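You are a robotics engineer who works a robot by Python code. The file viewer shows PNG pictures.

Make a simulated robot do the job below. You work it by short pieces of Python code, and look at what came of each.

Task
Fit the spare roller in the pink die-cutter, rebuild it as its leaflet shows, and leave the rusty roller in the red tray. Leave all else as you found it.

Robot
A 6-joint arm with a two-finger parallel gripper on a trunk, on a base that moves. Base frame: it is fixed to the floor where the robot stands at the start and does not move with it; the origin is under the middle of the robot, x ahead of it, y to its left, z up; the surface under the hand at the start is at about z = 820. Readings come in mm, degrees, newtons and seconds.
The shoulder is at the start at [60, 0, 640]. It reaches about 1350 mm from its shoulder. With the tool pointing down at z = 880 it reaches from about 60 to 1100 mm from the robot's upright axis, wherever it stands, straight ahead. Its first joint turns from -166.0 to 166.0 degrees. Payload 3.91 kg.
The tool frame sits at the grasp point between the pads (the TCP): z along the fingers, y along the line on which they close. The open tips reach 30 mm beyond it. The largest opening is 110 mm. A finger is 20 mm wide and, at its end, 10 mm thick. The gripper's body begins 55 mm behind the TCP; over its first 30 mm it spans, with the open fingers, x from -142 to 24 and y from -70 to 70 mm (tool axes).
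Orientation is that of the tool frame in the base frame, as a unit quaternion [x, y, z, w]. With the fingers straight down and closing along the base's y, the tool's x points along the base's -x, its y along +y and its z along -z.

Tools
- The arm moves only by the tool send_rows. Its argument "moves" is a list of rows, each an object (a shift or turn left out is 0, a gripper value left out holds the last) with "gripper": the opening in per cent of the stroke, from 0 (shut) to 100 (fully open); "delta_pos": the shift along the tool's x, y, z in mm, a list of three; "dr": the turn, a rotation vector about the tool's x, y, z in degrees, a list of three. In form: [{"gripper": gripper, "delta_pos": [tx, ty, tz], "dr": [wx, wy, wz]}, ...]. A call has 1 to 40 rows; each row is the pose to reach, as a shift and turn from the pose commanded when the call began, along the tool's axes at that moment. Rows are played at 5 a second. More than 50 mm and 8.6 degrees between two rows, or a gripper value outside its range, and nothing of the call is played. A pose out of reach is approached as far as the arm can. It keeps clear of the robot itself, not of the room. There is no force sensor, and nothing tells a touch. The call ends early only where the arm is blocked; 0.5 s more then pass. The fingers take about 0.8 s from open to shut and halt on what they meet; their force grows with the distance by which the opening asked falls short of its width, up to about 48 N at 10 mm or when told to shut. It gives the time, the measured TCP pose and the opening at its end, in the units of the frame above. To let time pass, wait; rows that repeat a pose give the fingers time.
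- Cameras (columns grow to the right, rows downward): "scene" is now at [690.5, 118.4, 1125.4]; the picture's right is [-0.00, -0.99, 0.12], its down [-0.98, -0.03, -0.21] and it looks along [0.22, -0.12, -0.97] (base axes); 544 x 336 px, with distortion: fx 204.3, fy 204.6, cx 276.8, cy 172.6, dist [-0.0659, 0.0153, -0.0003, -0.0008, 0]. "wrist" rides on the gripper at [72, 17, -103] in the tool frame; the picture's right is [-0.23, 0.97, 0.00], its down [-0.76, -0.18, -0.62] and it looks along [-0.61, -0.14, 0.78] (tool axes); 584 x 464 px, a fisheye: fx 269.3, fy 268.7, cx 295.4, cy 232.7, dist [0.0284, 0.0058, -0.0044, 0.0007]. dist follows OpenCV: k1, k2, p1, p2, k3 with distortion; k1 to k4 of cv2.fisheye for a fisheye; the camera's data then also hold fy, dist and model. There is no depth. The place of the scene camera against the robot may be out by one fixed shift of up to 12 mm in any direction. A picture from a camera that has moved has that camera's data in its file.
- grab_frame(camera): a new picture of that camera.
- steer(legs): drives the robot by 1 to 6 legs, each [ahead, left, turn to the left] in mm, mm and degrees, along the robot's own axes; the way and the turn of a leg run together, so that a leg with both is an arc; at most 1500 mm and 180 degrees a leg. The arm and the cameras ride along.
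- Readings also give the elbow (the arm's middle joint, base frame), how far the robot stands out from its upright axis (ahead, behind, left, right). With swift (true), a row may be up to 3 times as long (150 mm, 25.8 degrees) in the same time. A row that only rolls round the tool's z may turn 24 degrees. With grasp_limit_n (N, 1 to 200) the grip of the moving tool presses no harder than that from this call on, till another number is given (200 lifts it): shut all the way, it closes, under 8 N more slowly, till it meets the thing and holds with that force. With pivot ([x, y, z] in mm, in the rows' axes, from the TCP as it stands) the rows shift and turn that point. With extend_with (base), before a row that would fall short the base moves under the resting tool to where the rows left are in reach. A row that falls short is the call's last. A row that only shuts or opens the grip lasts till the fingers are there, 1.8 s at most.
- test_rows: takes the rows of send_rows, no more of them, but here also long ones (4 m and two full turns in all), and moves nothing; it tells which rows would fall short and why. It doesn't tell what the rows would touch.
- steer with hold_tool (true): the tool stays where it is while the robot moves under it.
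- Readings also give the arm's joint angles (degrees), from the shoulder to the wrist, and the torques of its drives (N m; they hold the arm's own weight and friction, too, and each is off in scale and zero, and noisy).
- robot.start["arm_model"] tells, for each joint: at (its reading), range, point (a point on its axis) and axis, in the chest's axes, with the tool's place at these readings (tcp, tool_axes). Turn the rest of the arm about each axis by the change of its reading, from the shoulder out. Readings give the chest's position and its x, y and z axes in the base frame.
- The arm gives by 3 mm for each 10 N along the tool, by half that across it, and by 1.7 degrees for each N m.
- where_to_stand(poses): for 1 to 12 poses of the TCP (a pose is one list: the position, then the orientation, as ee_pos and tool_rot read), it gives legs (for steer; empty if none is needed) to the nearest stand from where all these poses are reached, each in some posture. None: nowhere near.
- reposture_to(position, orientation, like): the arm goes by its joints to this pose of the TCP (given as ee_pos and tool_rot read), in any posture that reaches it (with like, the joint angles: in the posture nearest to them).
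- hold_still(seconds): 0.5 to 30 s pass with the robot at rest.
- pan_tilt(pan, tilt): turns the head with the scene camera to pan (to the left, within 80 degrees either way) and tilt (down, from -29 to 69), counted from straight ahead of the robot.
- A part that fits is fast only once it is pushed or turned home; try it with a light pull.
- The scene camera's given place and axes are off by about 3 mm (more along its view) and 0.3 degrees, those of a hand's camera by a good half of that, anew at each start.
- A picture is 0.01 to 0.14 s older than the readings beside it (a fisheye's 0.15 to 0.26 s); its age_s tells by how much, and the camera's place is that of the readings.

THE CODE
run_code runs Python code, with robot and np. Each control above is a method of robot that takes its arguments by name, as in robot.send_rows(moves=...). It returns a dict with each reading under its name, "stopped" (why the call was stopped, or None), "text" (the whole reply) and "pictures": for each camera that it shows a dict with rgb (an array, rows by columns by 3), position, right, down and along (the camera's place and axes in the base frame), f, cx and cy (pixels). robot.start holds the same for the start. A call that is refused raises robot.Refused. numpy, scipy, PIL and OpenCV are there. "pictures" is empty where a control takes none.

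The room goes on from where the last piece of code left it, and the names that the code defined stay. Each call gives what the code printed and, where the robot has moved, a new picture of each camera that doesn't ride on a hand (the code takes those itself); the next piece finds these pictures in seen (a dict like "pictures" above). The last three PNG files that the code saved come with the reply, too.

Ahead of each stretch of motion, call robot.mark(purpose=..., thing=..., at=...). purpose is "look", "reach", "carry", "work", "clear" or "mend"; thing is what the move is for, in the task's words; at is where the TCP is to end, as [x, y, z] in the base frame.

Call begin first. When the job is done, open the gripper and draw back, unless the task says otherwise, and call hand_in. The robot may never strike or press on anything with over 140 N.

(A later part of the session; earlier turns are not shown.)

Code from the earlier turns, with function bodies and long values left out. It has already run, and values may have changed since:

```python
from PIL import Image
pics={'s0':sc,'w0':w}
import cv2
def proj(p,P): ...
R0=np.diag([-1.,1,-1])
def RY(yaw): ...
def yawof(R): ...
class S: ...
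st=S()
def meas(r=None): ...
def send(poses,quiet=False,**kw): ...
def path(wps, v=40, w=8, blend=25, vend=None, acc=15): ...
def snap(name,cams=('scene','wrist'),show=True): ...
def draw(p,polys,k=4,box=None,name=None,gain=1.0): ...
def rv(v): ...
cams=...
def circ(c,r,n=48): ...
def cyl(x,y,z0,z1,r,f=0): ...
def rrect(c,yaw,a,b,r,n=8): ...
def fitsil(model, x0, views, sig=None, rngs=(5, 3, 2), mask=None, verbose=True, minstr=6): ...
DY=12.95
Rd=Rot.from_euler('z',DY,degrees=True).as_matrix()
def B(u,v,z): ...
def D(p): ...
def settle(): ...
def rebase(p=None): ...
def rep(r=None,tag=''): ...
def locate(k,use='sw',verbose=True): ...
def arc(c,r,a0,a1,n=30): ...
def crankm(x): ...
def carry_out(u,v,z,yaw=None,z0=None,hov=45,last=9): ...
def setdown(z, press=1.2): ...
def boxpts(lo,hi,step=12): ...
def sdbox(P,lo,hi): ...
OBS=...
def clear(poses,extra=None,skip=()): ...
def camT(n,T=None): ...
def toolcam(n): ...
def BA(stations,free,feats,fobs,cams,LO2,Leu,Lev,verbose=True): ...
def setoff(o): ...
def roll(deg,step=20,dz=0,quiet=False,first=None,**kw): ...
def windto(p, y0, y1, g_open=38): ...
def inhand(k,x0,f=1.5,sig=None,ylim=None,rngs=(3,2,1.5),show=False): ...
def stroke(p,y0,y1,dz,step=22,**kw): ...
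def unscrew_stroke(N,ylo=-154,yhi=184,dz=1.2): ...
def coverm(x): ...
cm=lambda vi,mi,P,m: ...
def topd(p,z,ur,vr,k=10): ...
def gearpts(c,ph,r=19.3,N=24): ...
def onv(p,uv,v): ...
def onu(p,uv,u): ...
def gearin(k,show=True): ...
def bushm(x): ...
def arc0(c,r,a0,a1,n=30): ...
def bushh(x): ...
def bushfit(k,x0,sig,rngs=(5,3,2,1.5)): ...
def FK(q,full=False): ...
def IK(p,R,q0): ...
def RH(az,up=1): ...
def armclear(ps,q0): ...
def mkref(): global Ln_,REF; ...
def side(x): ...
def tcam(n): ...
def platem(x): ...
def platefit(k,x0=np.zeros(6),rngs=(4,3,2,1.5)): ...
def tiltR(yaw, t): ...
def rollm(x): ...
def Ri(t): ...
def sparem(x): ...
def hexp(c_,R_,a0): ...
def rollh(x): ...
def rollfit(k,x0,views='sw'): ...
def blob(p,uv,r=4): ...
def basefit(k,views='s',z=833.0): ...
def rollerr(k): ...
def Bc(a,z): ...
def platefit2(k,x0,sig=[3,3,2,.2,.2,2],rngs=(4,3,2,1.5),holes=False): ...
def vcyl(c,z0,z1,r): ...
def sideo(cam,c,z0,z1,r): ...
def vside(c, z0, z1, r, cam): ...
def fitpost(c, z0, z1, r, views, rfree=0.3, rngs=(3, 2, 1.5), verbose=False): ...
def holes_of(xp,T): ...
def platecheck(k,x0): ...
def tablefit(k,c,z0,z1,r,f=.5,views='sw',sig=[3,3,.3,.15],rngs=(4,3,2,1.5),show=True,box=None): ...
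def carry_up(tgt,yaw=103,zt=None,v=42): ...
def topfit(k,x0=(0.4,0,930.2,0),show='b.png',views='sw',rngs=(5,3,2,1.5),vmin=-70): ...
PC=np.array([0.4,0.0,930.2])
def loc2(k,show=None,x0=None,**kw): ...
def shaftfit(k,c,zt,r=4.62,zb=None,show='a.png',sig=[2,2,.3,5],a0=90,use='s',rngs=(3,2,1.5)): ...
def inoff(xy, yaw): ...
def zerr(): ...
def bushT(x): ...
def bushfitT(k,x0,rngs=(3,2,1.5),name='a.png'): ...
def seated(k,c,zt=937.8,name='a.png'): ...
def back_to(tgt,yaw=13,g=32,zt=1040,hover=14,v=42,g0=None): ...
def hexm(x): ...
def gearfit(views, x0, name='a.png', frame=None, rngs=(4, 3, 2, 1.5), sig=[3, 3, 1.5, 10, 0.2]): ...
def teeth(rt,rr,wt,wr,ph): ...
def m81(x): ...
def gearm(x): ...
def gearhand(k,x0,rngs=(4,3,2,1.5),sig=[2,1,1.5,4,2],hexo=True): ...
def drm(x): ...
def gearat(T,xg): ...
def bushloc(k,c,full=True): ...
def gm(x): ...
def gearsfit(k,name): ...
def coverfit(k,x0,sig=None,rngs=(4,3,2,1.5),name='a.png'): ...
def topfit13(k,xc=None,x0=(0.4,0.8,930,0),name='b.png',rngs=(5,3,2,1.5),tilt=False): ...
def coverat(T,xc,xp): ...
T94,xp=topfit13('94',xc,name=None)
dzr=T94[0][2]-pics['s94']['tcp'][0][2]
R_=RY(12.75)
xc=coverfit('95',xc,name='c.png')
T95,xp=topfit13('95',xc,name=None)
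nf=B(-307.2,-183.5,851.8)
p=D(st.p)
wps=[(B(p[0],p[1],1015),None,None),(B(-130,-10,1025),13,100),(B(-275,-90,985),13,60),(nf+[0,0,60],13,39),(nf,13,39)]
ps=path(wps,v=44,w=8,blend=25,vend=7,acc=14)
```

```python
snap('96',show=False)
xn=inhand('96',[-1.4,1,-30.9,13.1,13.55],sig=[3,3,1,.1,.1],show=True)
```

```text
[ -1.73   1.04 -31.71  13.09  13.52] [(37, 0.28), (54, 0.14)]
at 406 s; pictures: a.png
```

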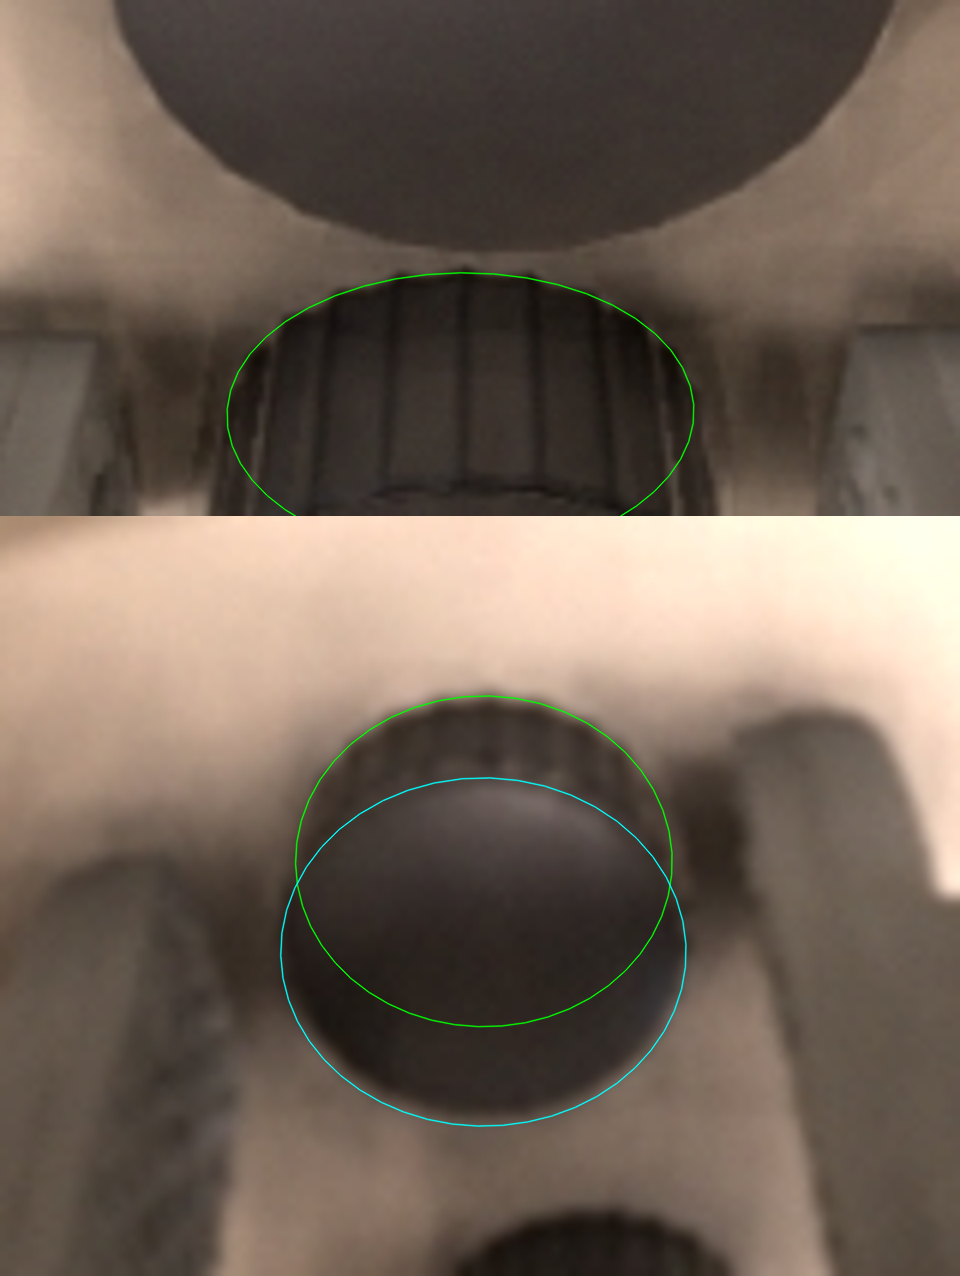

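```python
p=st.p+Rd@np.array([-1.5,0.9,0])
send([(p,st.R,st.g),(p,st.R,0)],grasp_limit_n=200)
setoff((-2.0,0.4,1.4))
hn=np.array([[13.5*np.cos(a),13.5*np.sin(a),c] for a in np.arange(0,6.28,.6) for c in(18,32)],float)
p=D(st.p)
wps=[(B(p[0],p[1],p[2]+55),None,None),(B(-275,-95,975),20,None),(B(-170,0,1030),70,None),(B(-40,40,1040),135,None),(B(50,26.3,1030),180,None),(B(50,26.3,1008),183,None)]
ps=path(wps,v=42,w=8.3,blend=20,vend=10,acc=12)
print(len(ps),clear(ps[2:-1],extra=hn),armclear(ps,st.r['joint angles']))
robot.mark(purpose='carry',thing='nut',at=list(B(50,26.3,992)))
send(ps); settle(); rep(); snap('97')
xn=inhand('97',[0,0,-31.7,13.1,13.55],sig=[3,3,1,.1,.1],show=True)
```

```text
t 406.7 uvz [-307.2 -182.9  850.9] err [ 1.5 -0.3 -0.9] pure [-2.1  0.   0.3] yaw 12.9 rerr [ 0.    0.   -0.14] open 25.8 q [11.4, -11.3, 0.0, 124.4, 0.1, 66.7, -24.2] tq [-1.45, -12.18, 0.54, -19.59, -0.14, 0.01, 0.07] 
27 [(('held', 'rodF'), 23), (('fing', 'rodF'), 23), (('held', 'cov'), 29), (('fing', 'cov'), 31), (('held', 'shaft'), 34), (('held', 'boss'), 34)] ({}, array([ -16.,  -13.,    0.,   73.,   -0.,   68., -168.]), array([ 11.,  17.,   0., 123.,   0.,  90., -20.]))
 t 413.3 uvz [  49.6   25.5 1008.6] err [-0.4 -0.8  0.6] pure [-2.4 -0.4  2. ] yaw -177.5 rerr [-0.01  0.23 -0.48] open 25.8 q [-14.7, 17.0, 0.0, 75.4, 0.0, 87.6, -168.0] tq [-1.21, -40.11, 0.07, -20.65, -0.07, 0.01, 0.01] 
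 t 413.8 uvz [  49.7   25.6 1008.5] err [-0.3 -0.7  0.5] pure [-2.3 -0.3  1.9] yaw -177.5 rerr [-0.01  0.23 -0.48] open 25.8 q [-14.7, 17.0, 0.0, 75.4, 0.0, 87.6, -168.0] tq [-1.67, -40.11, -0.83, -20.86, -0.07, 0.1, -0.02] 
[ -0.68   0.12 -31.56  13.08  13.47] [(41, 0.35), (48, 0.13)]
at 414 s; pictures: scene, s.png, w.png, a.png
```

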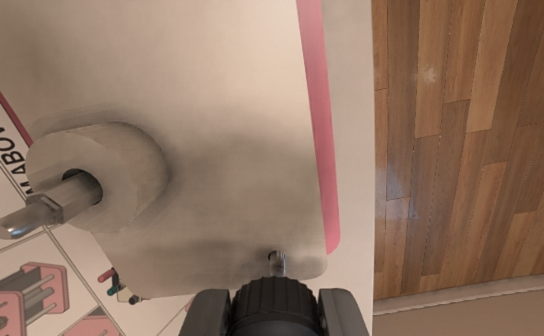

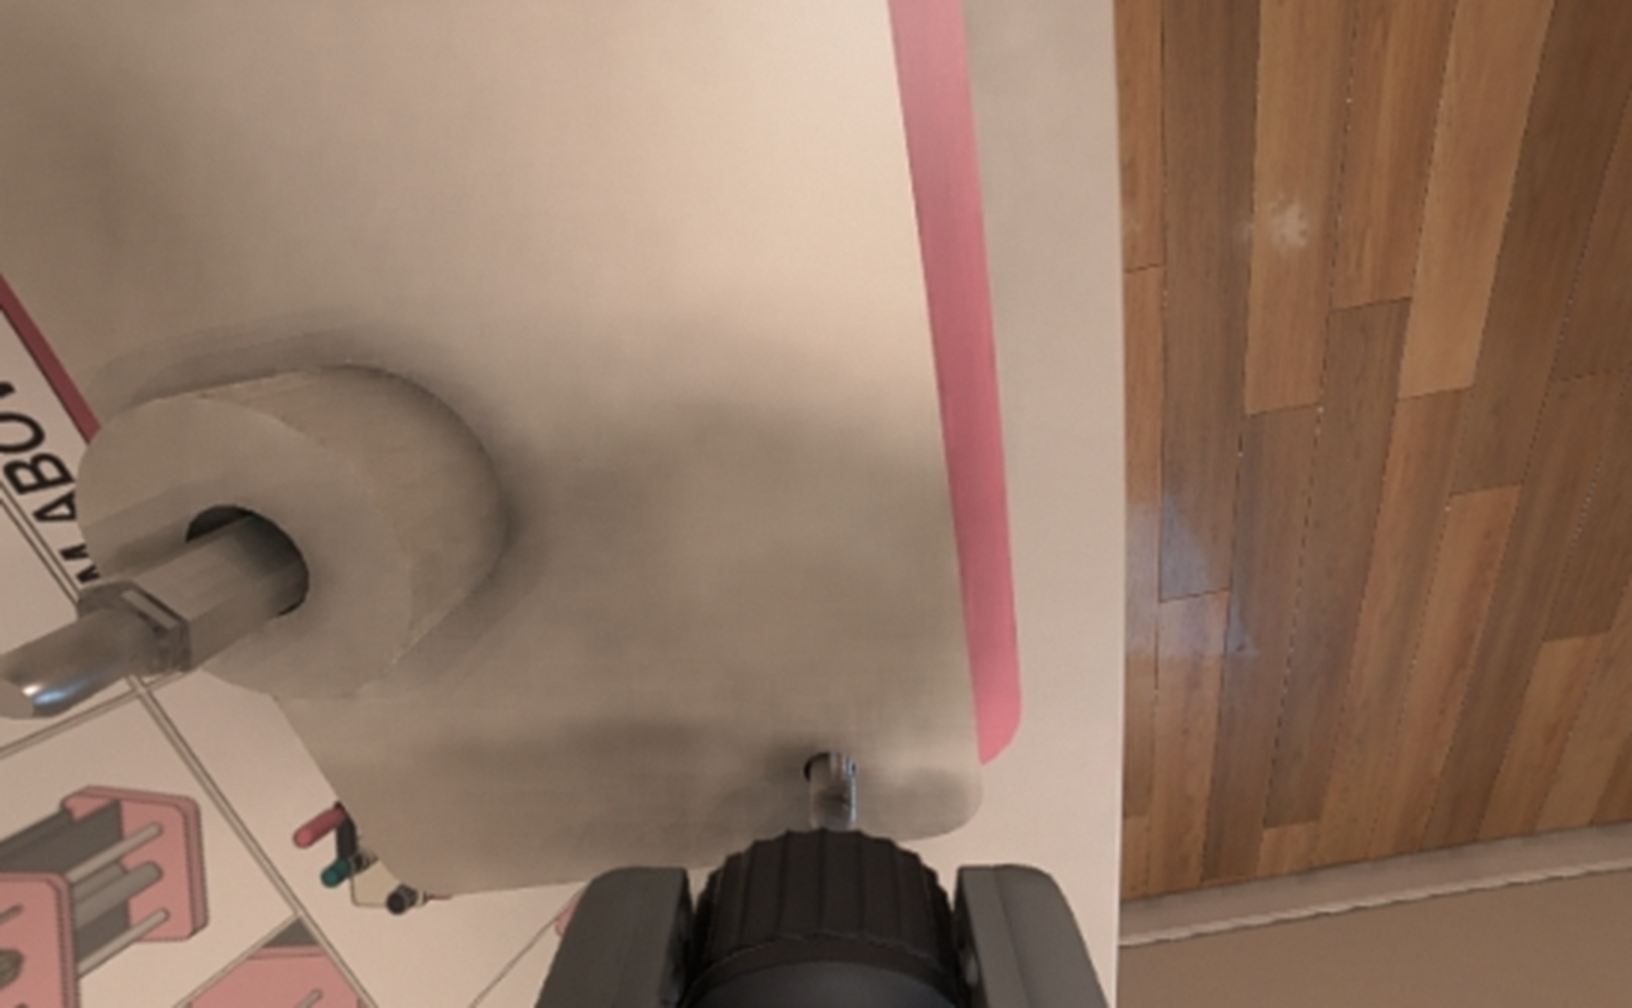

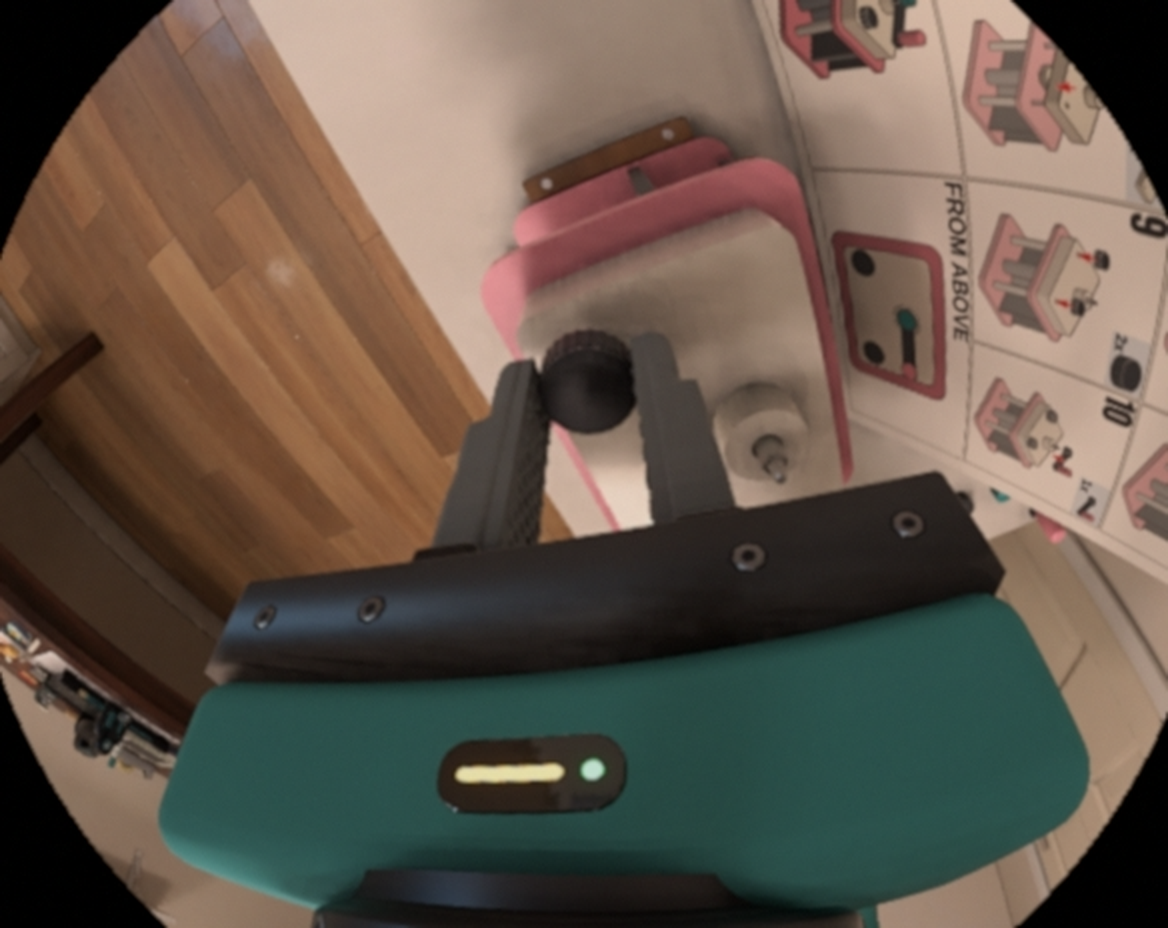

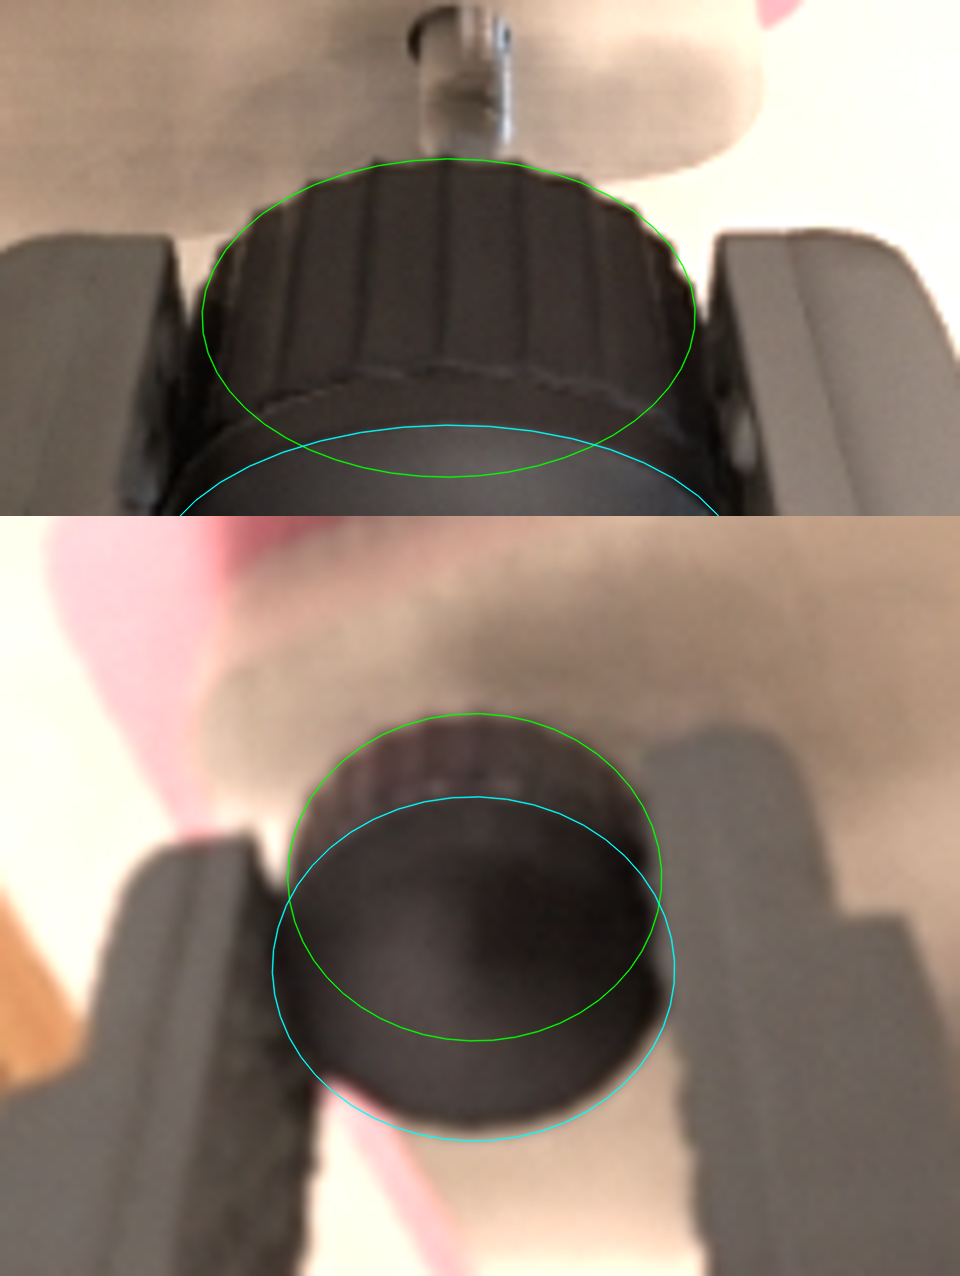

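```python
def rodtip(c,ks):
    vs=[cams[a+k] for k in ks for a in 's']+[cams['w'+k] for k in ks if c[0]<0 or k=='90']
    return fitsil(lambda x:[(cyl(*B(x[0],x[1],0)[:2],952,x[2],2.95,1.0),'hull')],[c[0],c[1],965.3],vs,sig=[2,2,1],rngs=(3,2,1.5),minstr=3,mask=lambda vi,mi,P,m:P[:,2]>954)
RF=rodtip((50.05,26.1),['82','83','84','90']); RN=rodtip((-49.25,26.1),['82','83','84','90'])
def loc3(k,name='b.png',x0=(0.4,0.5,930,0),rngs=(5,3,2,1.5),extra=()):
    vs=[camT('s'+k),camT('w'+k)]; ms=[]
    for vi,v in enumerate(vs):
        M=np.zeros(v['rgb'].shape[:2],np.uint8)
        o=rrect(B(0,0.6,956.4),DY,131.5,93.6,8.15); hulls=[np.vstack([o,o-[0,0,26.4]]),np.vstack([circ(B(0,-18,956),15),circ(B(0,-18,993),15)])]+list(extra)
        for h in hulls:
            ax=np.array(v['along']); h=h[(h-np.array(v['position']))@ax>(12 if vi==0 else -5)]
            if len(h)<3: continue
            uv=proj(v,h); uv=uv[np.isfinite(uv).all(1)]
            if vi==0: uv=uv[(np.abs(uv-[272,168])<900).all(1)]
            if len(uv)>2: cv2.fillConvexPoly(M,cv2.convexHull(uv.astype(np.int32)),1)
        M=cv2.dilate(M,np.ones((7,7),np.uint8))
        if vi==0: M[268:,160:390]=1
        else:
            cv2.fillConvexPoly(M,np.array([[240,170],[350,155],[385,255],[205,280]]),1); cv2.fillConvexPoly(M,np.array([[100,288],[480,228],[584,464],[0,464]]),1)
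        ms.append(M)
    mdl=lambda x:[(rrect(B(x[0],x[1],x[2]),DY+x[3],159.3,119.7,14.2),'curve')]
    def mk(vi,mi,P,m):
        H,W=ms[vi].shape; ix=np.clip(m.astype(int),0,[W-1,H-1]); v=vs[vi]; d=P-np.array(v['position']); cs=d@np.array(v['along'])/np.linalg.norm(d,axis=1)
        return (ms[vi][ix[:,1],ix[:,0]]==0)&(m[:,0]>2)&(m[:,0]<W-3)&(m[:,1]>2)&(m[:,1]<H-3)&(cs>(0.5 if vi==0 else 0.3))
    x=fitsil(mdl,x0,vs,sig=[3,3,1.5,.4],rngs=rngs,mask=mk,minstr=3)
    t,R=pics['s'+k]['tcp']; t2=t-Rd@(x[:3]-PC)
    for c in 'sw': cams[c+k]=camT(c+k,(t2,R))
    if name:
        pol=[rrect(B(*PC),DY+x[3],159.3,119.7,14.2)]+[circ(B(r[0],r[1],z),rr) for r in(RF,RN) for z,rr in((956.4,3),(r[2],2))]
        pol=[p_[(p_-np.array(cams['s'+k]['position']))@np.array(cams['s'+k]['along'])>25] for p_ in pol]; pol=[p_ for p_ in pol if len(p_)>1]
        Image.fromarray(np.vstack([draw(cams['s'+k],pol,2.6,(0,0,544,336)),draw(cams['w'+k],[rrect(B(*PC),DY+x[3],159.3,119.7,14.2)],2.6,(20,0,564,280))])).save(name)
    return t2,R
def nutat(T,xn): return D(T[0]+T[1]@R0.T@np.array(xn[:3])).round(2)
for k in('24','25'):
    T=loc3(k,None); x_=inhand(k,[0,0,-31,13.1,13.55],sig=[3,3,2,.1,.1]); print(k,nutat(T,x_))
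T97=loc3('97'); print(nutat(T97,xn))
```

```text
[ 49.55  26.68 964.75] [(25, 0.25), (31, 0.1), (33, 0.12), (23, 0.47), (12, 0.61)]
[-49.63  26.47 964.62] [(26, 0.21), (31, 0.29), (34, 0.3), (25, 0.49), (10, 0.38), (10, 0.32), (9, 0.2), (8, 0.48)]
[  2.63  -0.32 929.43  -0.36] [(132, 0.12), (147, 0.21)]
[  1.25   0.35 -30.15  13.1   13.48] [(40, 0.39), (18, 0.47)]
24 [ 45.27  26.03 961.63]
[  1.77   0.82 929.25  -0.05] [(134, 0.12), (107, 0.42)]
[ -0.14   0.2  -30.43  13.08  13.41] [(35, 0.46), (48, 0.13)]
25 [ 49.33  25.34 963.82]
[  2.24   0.01 929.29  -0.22] [(127, 0.1), (153, 0.18)]
[ 48.38  25.34 977.85]
at 414 s; pictures: b.png
```

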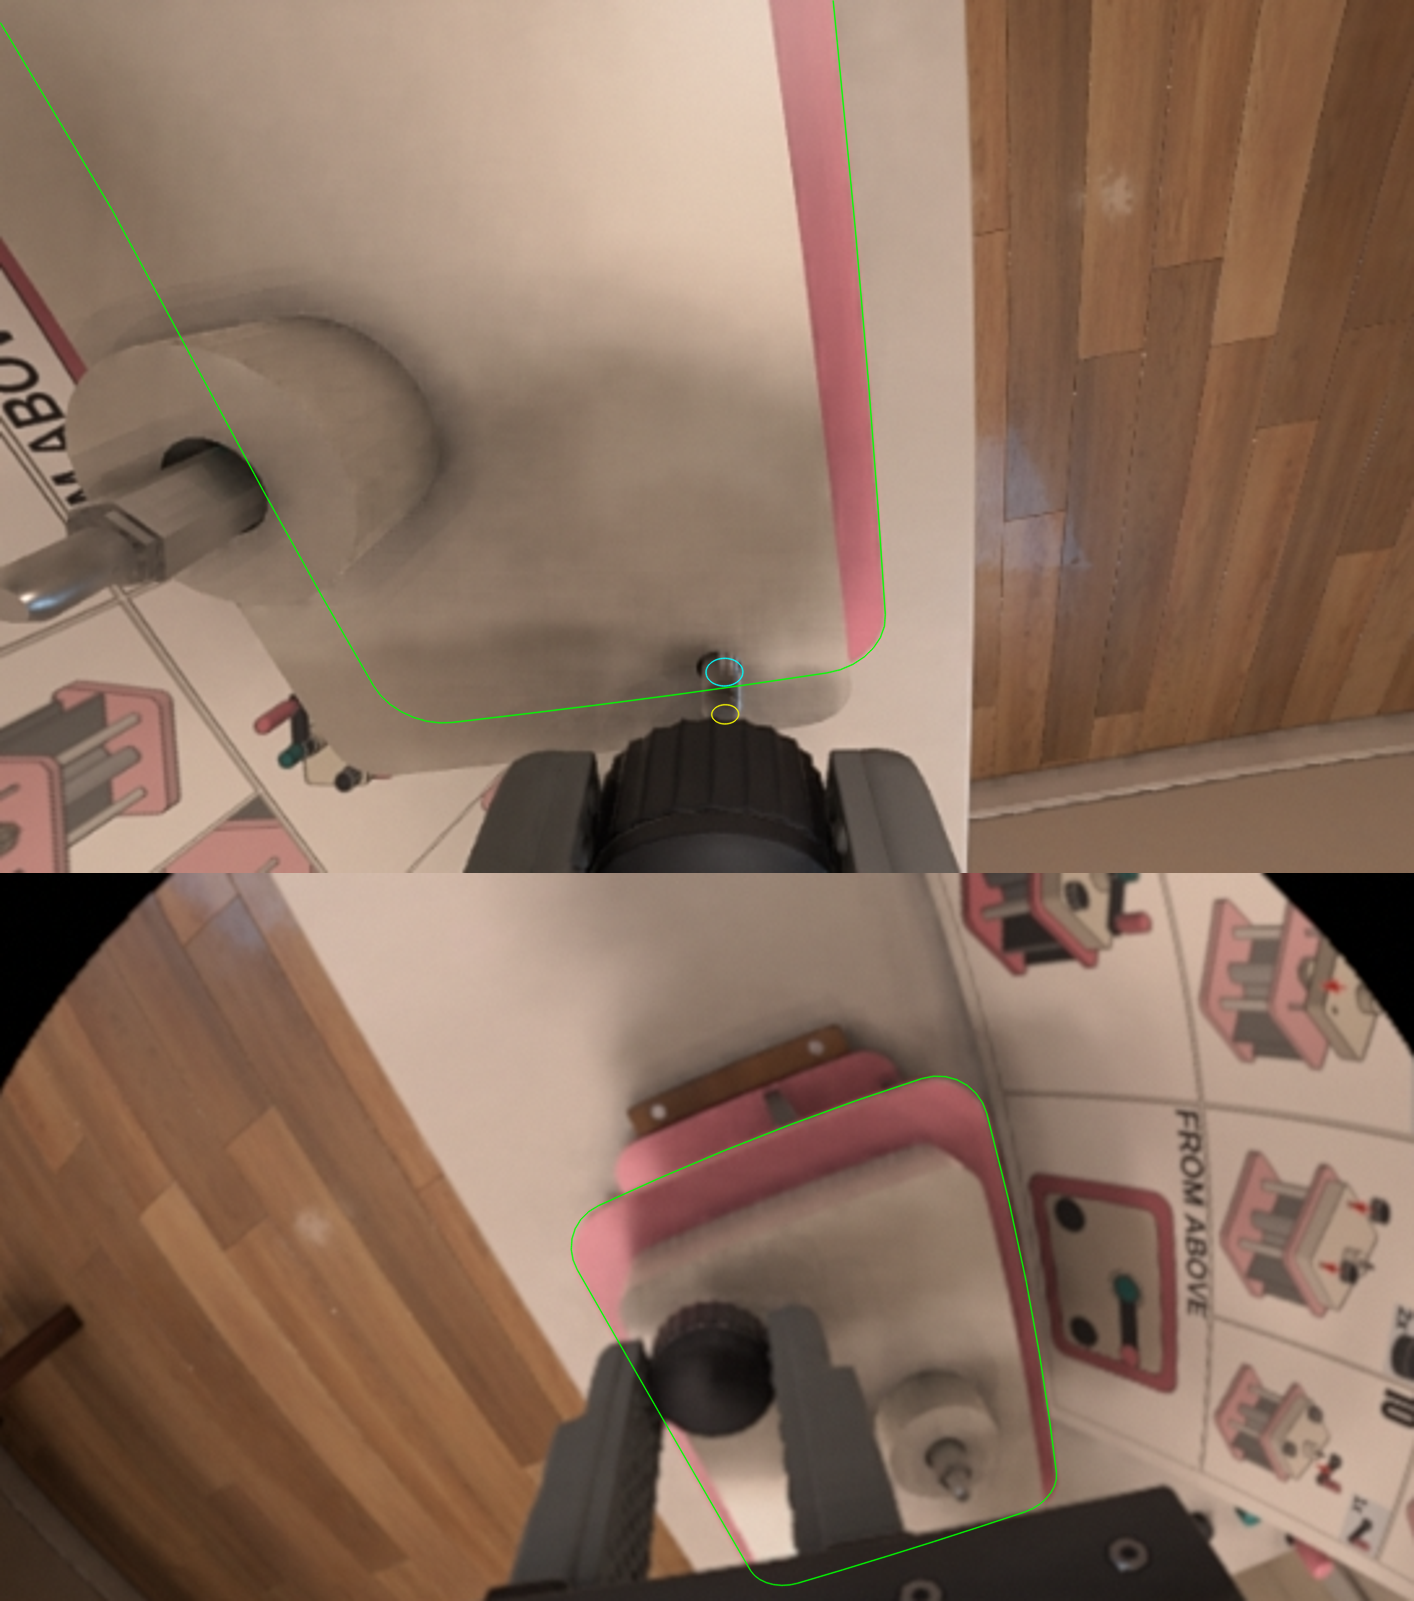

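```python
def rodnow(k,c,name='a.png'):
    v=cams['s'+k]; cam=np.array(v['position']); d=cam[:2]-B(c[0],c[1],0)[:2]; a0=np.degrees(np.arctan2(d[1],d[0]))-DY
    def mdl(x):
        s=vside(x[:2],957,961,2.93,v)
        return [(s[0],'curve'),(s[1],'curve'),(arc(B(x[2],x[3],956.4),3.5,a0-75,a0+75),'curve')]
    x=fitsil(mdl,[c[0],c[1],c[0],c[1]],[v],sig=[.7,1.5,1,1.5],rngs=(2.5,2,1.5),minstr=2)
    uv=proj(v,B(c[0],c[1],960)); draw(v,[m[0] for m in mdl(x)]+[circ(B(x[0],x[1],964.7),1.95),circ(B(x[0],x[1],956.4),2.95)],18,(int(uv[0]-25),int(uv[1]-25),int(uv[0]+25),int(uv[1]+25)),name,gain=1.4)
    return x
xr=rodnow('97',(49.2,26.2))
```

```text
[49.31 25.95 48.53 25.84] [(4, 0.2), (4, 0.19), (8, 0.11)]
at 414 s; pictures: a.png
```

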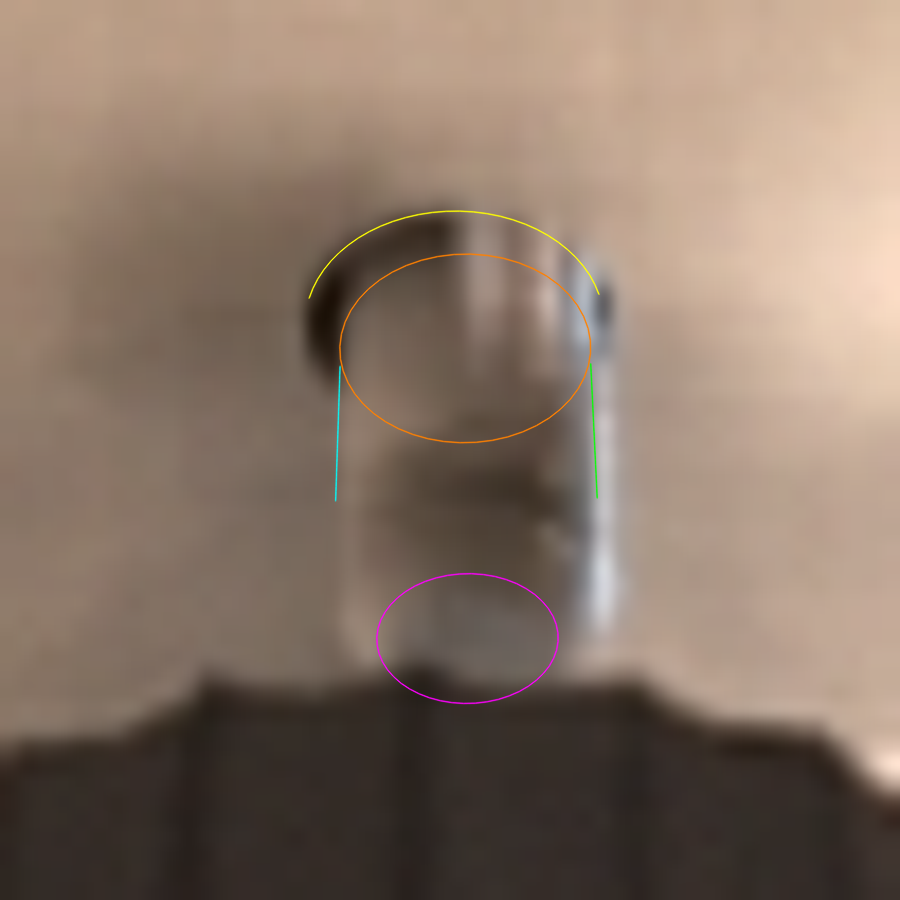

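```python
robot.mark(purpose='work',thing='nut',at=list(B(48.7,26.4,988)))
rebase(T97[0]); p=st.p+Rd@np.array([0.9,0.9,0])
send([(p+[0,0,-z],st.R,0) for z in(3.5,8,11.3)])
settle(); rep(); snap('98',show=False); T98=loc3('98'); print(nutat(T98,xn))
```

```text
t 414.7 uvz [ 50.7  27.6 996. ] err [ 1.9  1.1 -2.1] pure [-2.2  0.8  0.7] yaw -177.5 rerr [-0.01  0.23 -0.48] open 25.8 q [-14.7, 17.1, 0.0, 76.4, 0.0, 86.4, -167.9] tq [-1.7, -40.07, -0.52, -21.4, -0.07, 0.02, 0.02] 
 t 415.2 uvz [ 50.7  27.6 996. ] err [ 1.9  1.1 -2.1] pure [-2.2  0.8  0.7] yaw -177.5 rerr [-0.01  0.23 -0.48] open 25.8 q [-14.7, 17.1, 0.0, 76.4, 0.0, 86.4, -167.9] tq [-0.87, -39.89, -0.14, -20.76, -0.07, 0.1, 0.1] 
[  2.01   1.56 928.43  -0.2 ] [(135, 0.11), (164, 0.2)]
[ 49.59  25.82 966.21]
at 415 s; pictures: scene, b.png
```

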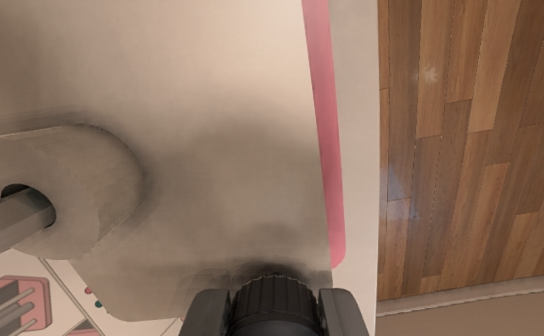

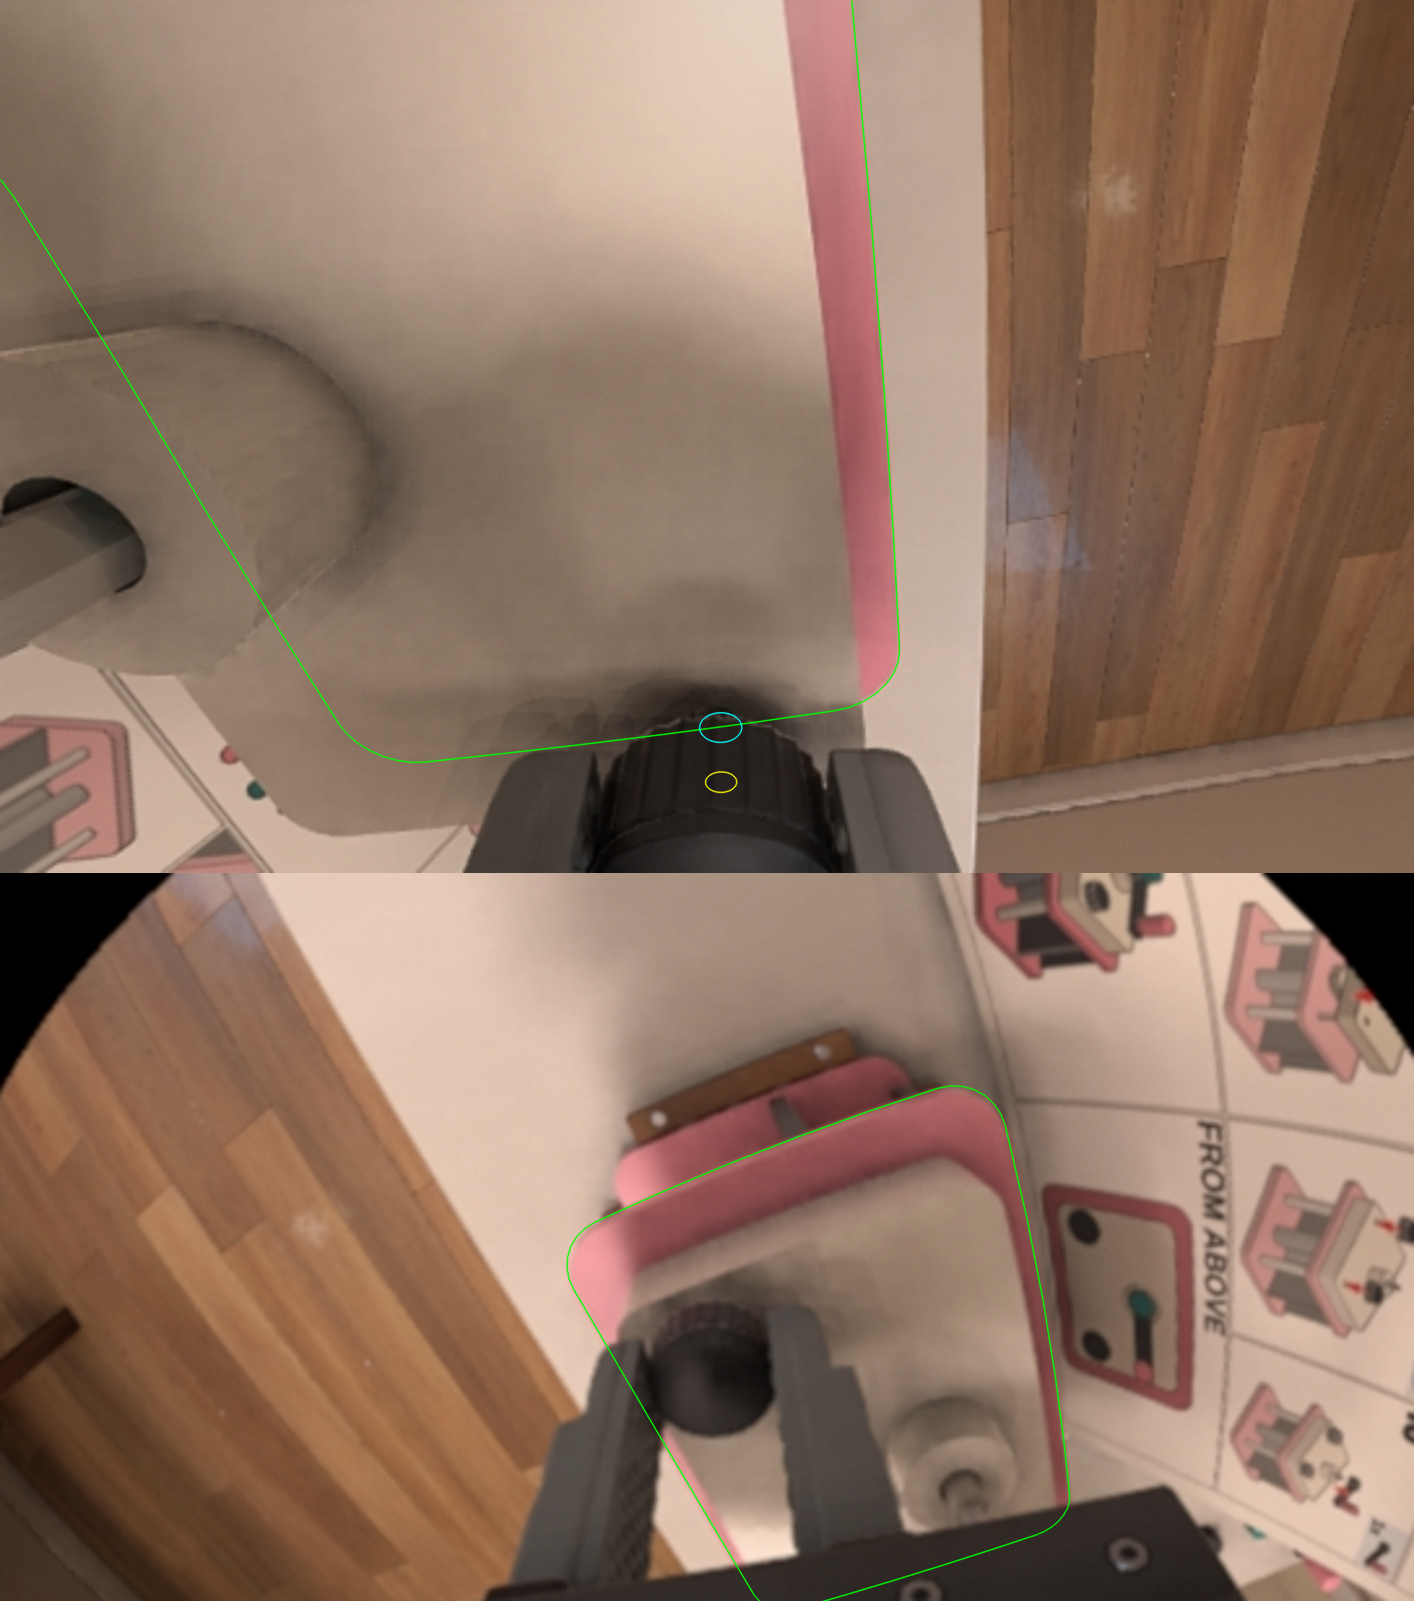

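```python
rebase(T98[0]); dzr=T98[0][2]-pics['s98']['tcp'][0][2]; p=st.p+Rd@np.array([-0.2,0.35,0])
send([(p+[0,0,-z],st.R,0) for z in(1.5,3,4.5,6,7)])
settle(); rep(); snap('99',show=False); T99=loc3('99',None)
xn=inhand('99',xn,sig=[3,3,1,.1,.1],show=True); print(nutat(T99,xn))
```

```text
t 416.2 uvz [ 49.8  28.  991.2] err [1.  1.6 0.4] pure [-2.9  0.8  2.9] yaw -177.4 rerr [-0.01  0.23 -0.36] open 25.8 q [-14.8, 17.0, 0.0, 77.1, 0.0, 85.8, -167.9] tq [-1.24, -38.87, -0.03, -18.91, -0.19, 0.21, 0.01] 
 t 416.7 uvz [ 49.8  28.  991.2] err [1.  1.6 0.4] pure [-2.9  0.8  2.9] yaw -177.5 rerr [-0.01  0.23 -0.48] open 25.6 q [-14.7, 17.0, 0.0, 77.1, 0.1, 85.8, -167.9] tq [-1.2, -38.12, -0.62, -18.97, 0.12, 0.09, -0.02] 
[  2.39   1.3  929.07  -0.2 ] [(133, 0.07), (152, 0.17)]
[ -0.65   0.17 -31.48  13.07  13.44] [(36, 0.34), (48, 0.12)]
[ 48.34  26.44 960.85]
at 417 s; pictures: scene, a.png
```

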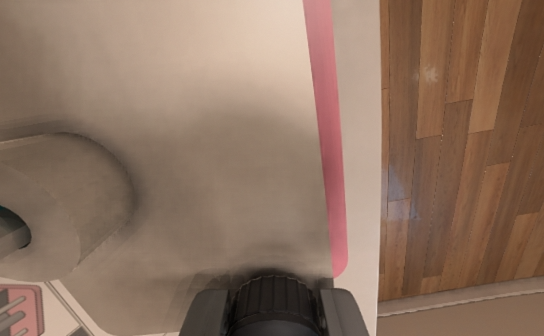

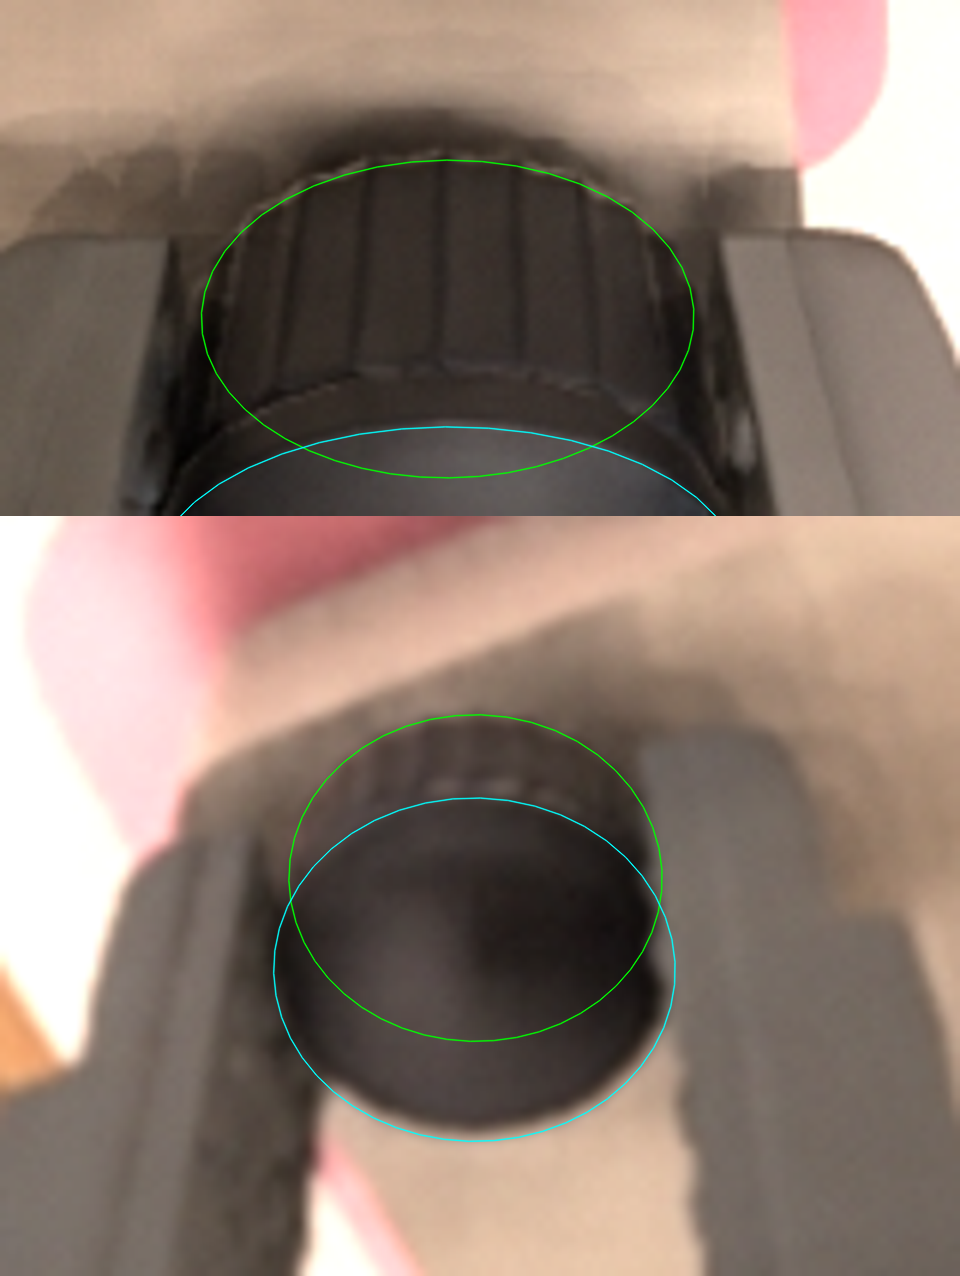

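```python
def offv(off,yaw): return rv([0,0,yaw])@np.array([off[0],off[1],0.])
def screw(c,y0,y1,off=(0,0),dz=0,step=22,**kw):
    n=int(np.ceil((abs(y1-y0)-8)/step)); ys=np.linspace(y0-8,y1,n+1)
    return send([(c-offv(off,y)+np.array([0,0,dz*(y-y0)/(y1-y0)]),RY(y),0) for y in ys],**kw)
cN=st.p+offv(xn,183)+Rd@np.array([0.5,-0.1,0])
screw(cN,183,-153,xn[:2],dz=-1.0)
z0=meas()[0][2]; tq0=st.r['joint torques']
p=st.p.copy(); send([(p+[0,0,3],st.R,0),(p+[0,0,5.5],st.R,0)])
print('rise under pull',meas()[0][2]-z0)
```

```text
t 420.4 uvz [ 50.4  26.8 990.4] err [1.1 0.8 0.6] pure [-2.7  0.1  3.1] yaw -153.2 rerr [ 0.    0.   -0.18] open 25.5 q [-14.8, 17.1, 0.0, 77.2, -0.2, 85.6, 167.9] tq [-2.03, -37.28, -0.29, -19.83, -0.02, -0.11, 0.08] 
 t 421.1 uvz [ 50.6  26.9 990.5] err [ 1.3  0.9 -4.8] pure [-2.5  0.1 -2.3] yaw -153.2 rerr [-0.3   0.28 -0.18] open 25.5 q [-14.8, 17.1, 0.0, 77.0, -0.3, 85.9, 168.0] tq [-2.48, -46.72, -0.16, -26.89, 0.06, -0.58, 0.05] 
rise under pull 0.10000000000002274
at 421 s; pictures: scene
```

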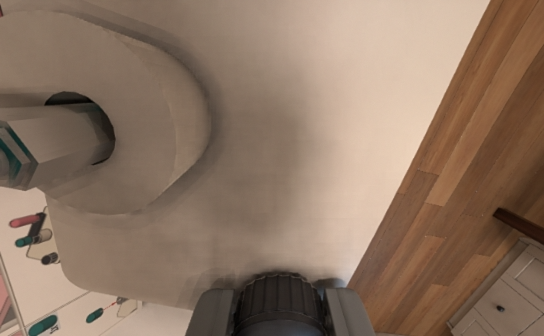

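```python
st.p=st.p+st.off; st.off=np.zeros(3)   # work in plain commanded coordinates
def regrip(c,g=38):
    y0=-153; send([(c,RY(y0),st.g)] if False else [(c,st.R,g/1.1)],True)
    ys=np.linspace(y0,183,16)[1:]
    send([(c,RY(y),g/1.1) for y in ys],True)
    send([(c,RY(183),0)],True)
def turn(c,y0,y1,dz,step=22,lead=True):
    n=int(np.ceil((abs(y1-y0)-(8 if lead else 0))/step)); ys=np.linspace(y0-8,y1,n+1) if lead else np.linspace(y0,y1,n+1)[1:]
    return send([(c+np.array([0,0,dz*(y-y0)/(y1-y0)]),RY(y),0) for y in ys])
zc=989.8
for k in(2,3):
    c=B(52.7,26.3,zc); regrip(c); rep(tag='grip')
    turn(c,183,-153,-1.2); zc-=0.93
    if abs(st.r['joint torques'][-1])>0.3: break
```

```text
grip t 426.0 uvz [ 51.1  27.2 992.5] err [-1.6  0.9  2.7] pure [-1.6  0.9  2.7] yaw -176.9 rerr [0.11 0.12 0.09] open 26.7 q [-14.7, 17.0, 0.0, 77.1, 0.2, 85.8, -168.5] tq [-0.28, -40.92, -0.23, -21.38, -0.24, 0.07, -0.05] 
 t 429.7 uvz [ 51.1  26.7 989.8] err [-1.6  0.4  1.2] pure [-1.6  0.4  1.2] yaw -152.9 rerr [0.06 0.25 0.07] open 26.7 q [-14.6, 17.1, 0.0, 77.0, 0.2, 85.8, 167.7] tq [-1.77, -38.68, -0.28, -21.15, -0.41, -0.11, 0.06] 
grip t 434.4 uvz [ 51.5  25.6 990.8] err [-1.2 -0.7  1.9] pure [-1.2 -0.7  1.9] yaw -177.0 rerr [ 0.11  0.   -0.02] open 25.2 q [-14.6, 17.0, 0.0, 77.3, 0.1, 85.3, -168.4] tq [-0.81, -41.99, -0.07, -22.14, -0.56, 0.04, -0.05] 
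 t 438.3 uvz [ 50.8  25.7 988. ] err [-1.8 -0.6  0.3] pure [-1.8 -0.6  0.3] yaw -153.3 rerr [ 0.2   0.16 -0.29] open 25.2 q [-14.6, 17.0, 0.0, 77.3, 0.2, 85.5, 167.9] tq [-1.98, -41.41, -1.1, -19.47, 0.03, 1.09, -0.19]
at 438 s; pictures: scene
```

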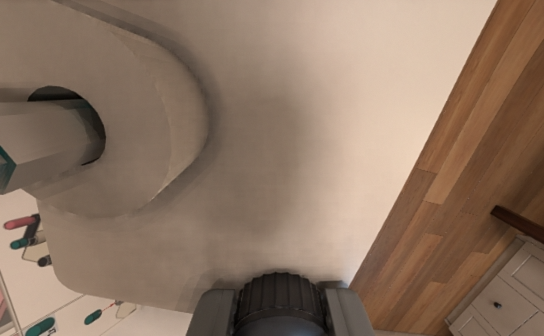

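```python
snap('100',show=False); T=loc3('100'); xn=inhand('100',[0,0,-31.5,13.1,13.5],sig=[3,3,2,.1,.1],show=True); print(nutat(T,xn))
T=loc3('20',None); x_=inhand('20',[0,0,-31.5,13.1,13.5],sig=[3,3,2,.1,.1]); print('tight before',nutat(T,x_))
```

```text
[  2.72  -0.33 928.51  -0.74] [0, (111, 0.18)]
[  0.32   0.18 -32.03  13.09  13.45] [(41, 0.42), (47, 0.11)]
[ 48.2   25.91 957.66]
[  2.5    0.21 929.19  -0.45] [0, (55, 0.19)]
[ -1.79   0.22 -32.53  13.09  13.48] [(40, 0.32), (48, 0.13)]
tight before [ 49.33  25.47 956.39]
at 438 s; pictures: b.png, a.png
```

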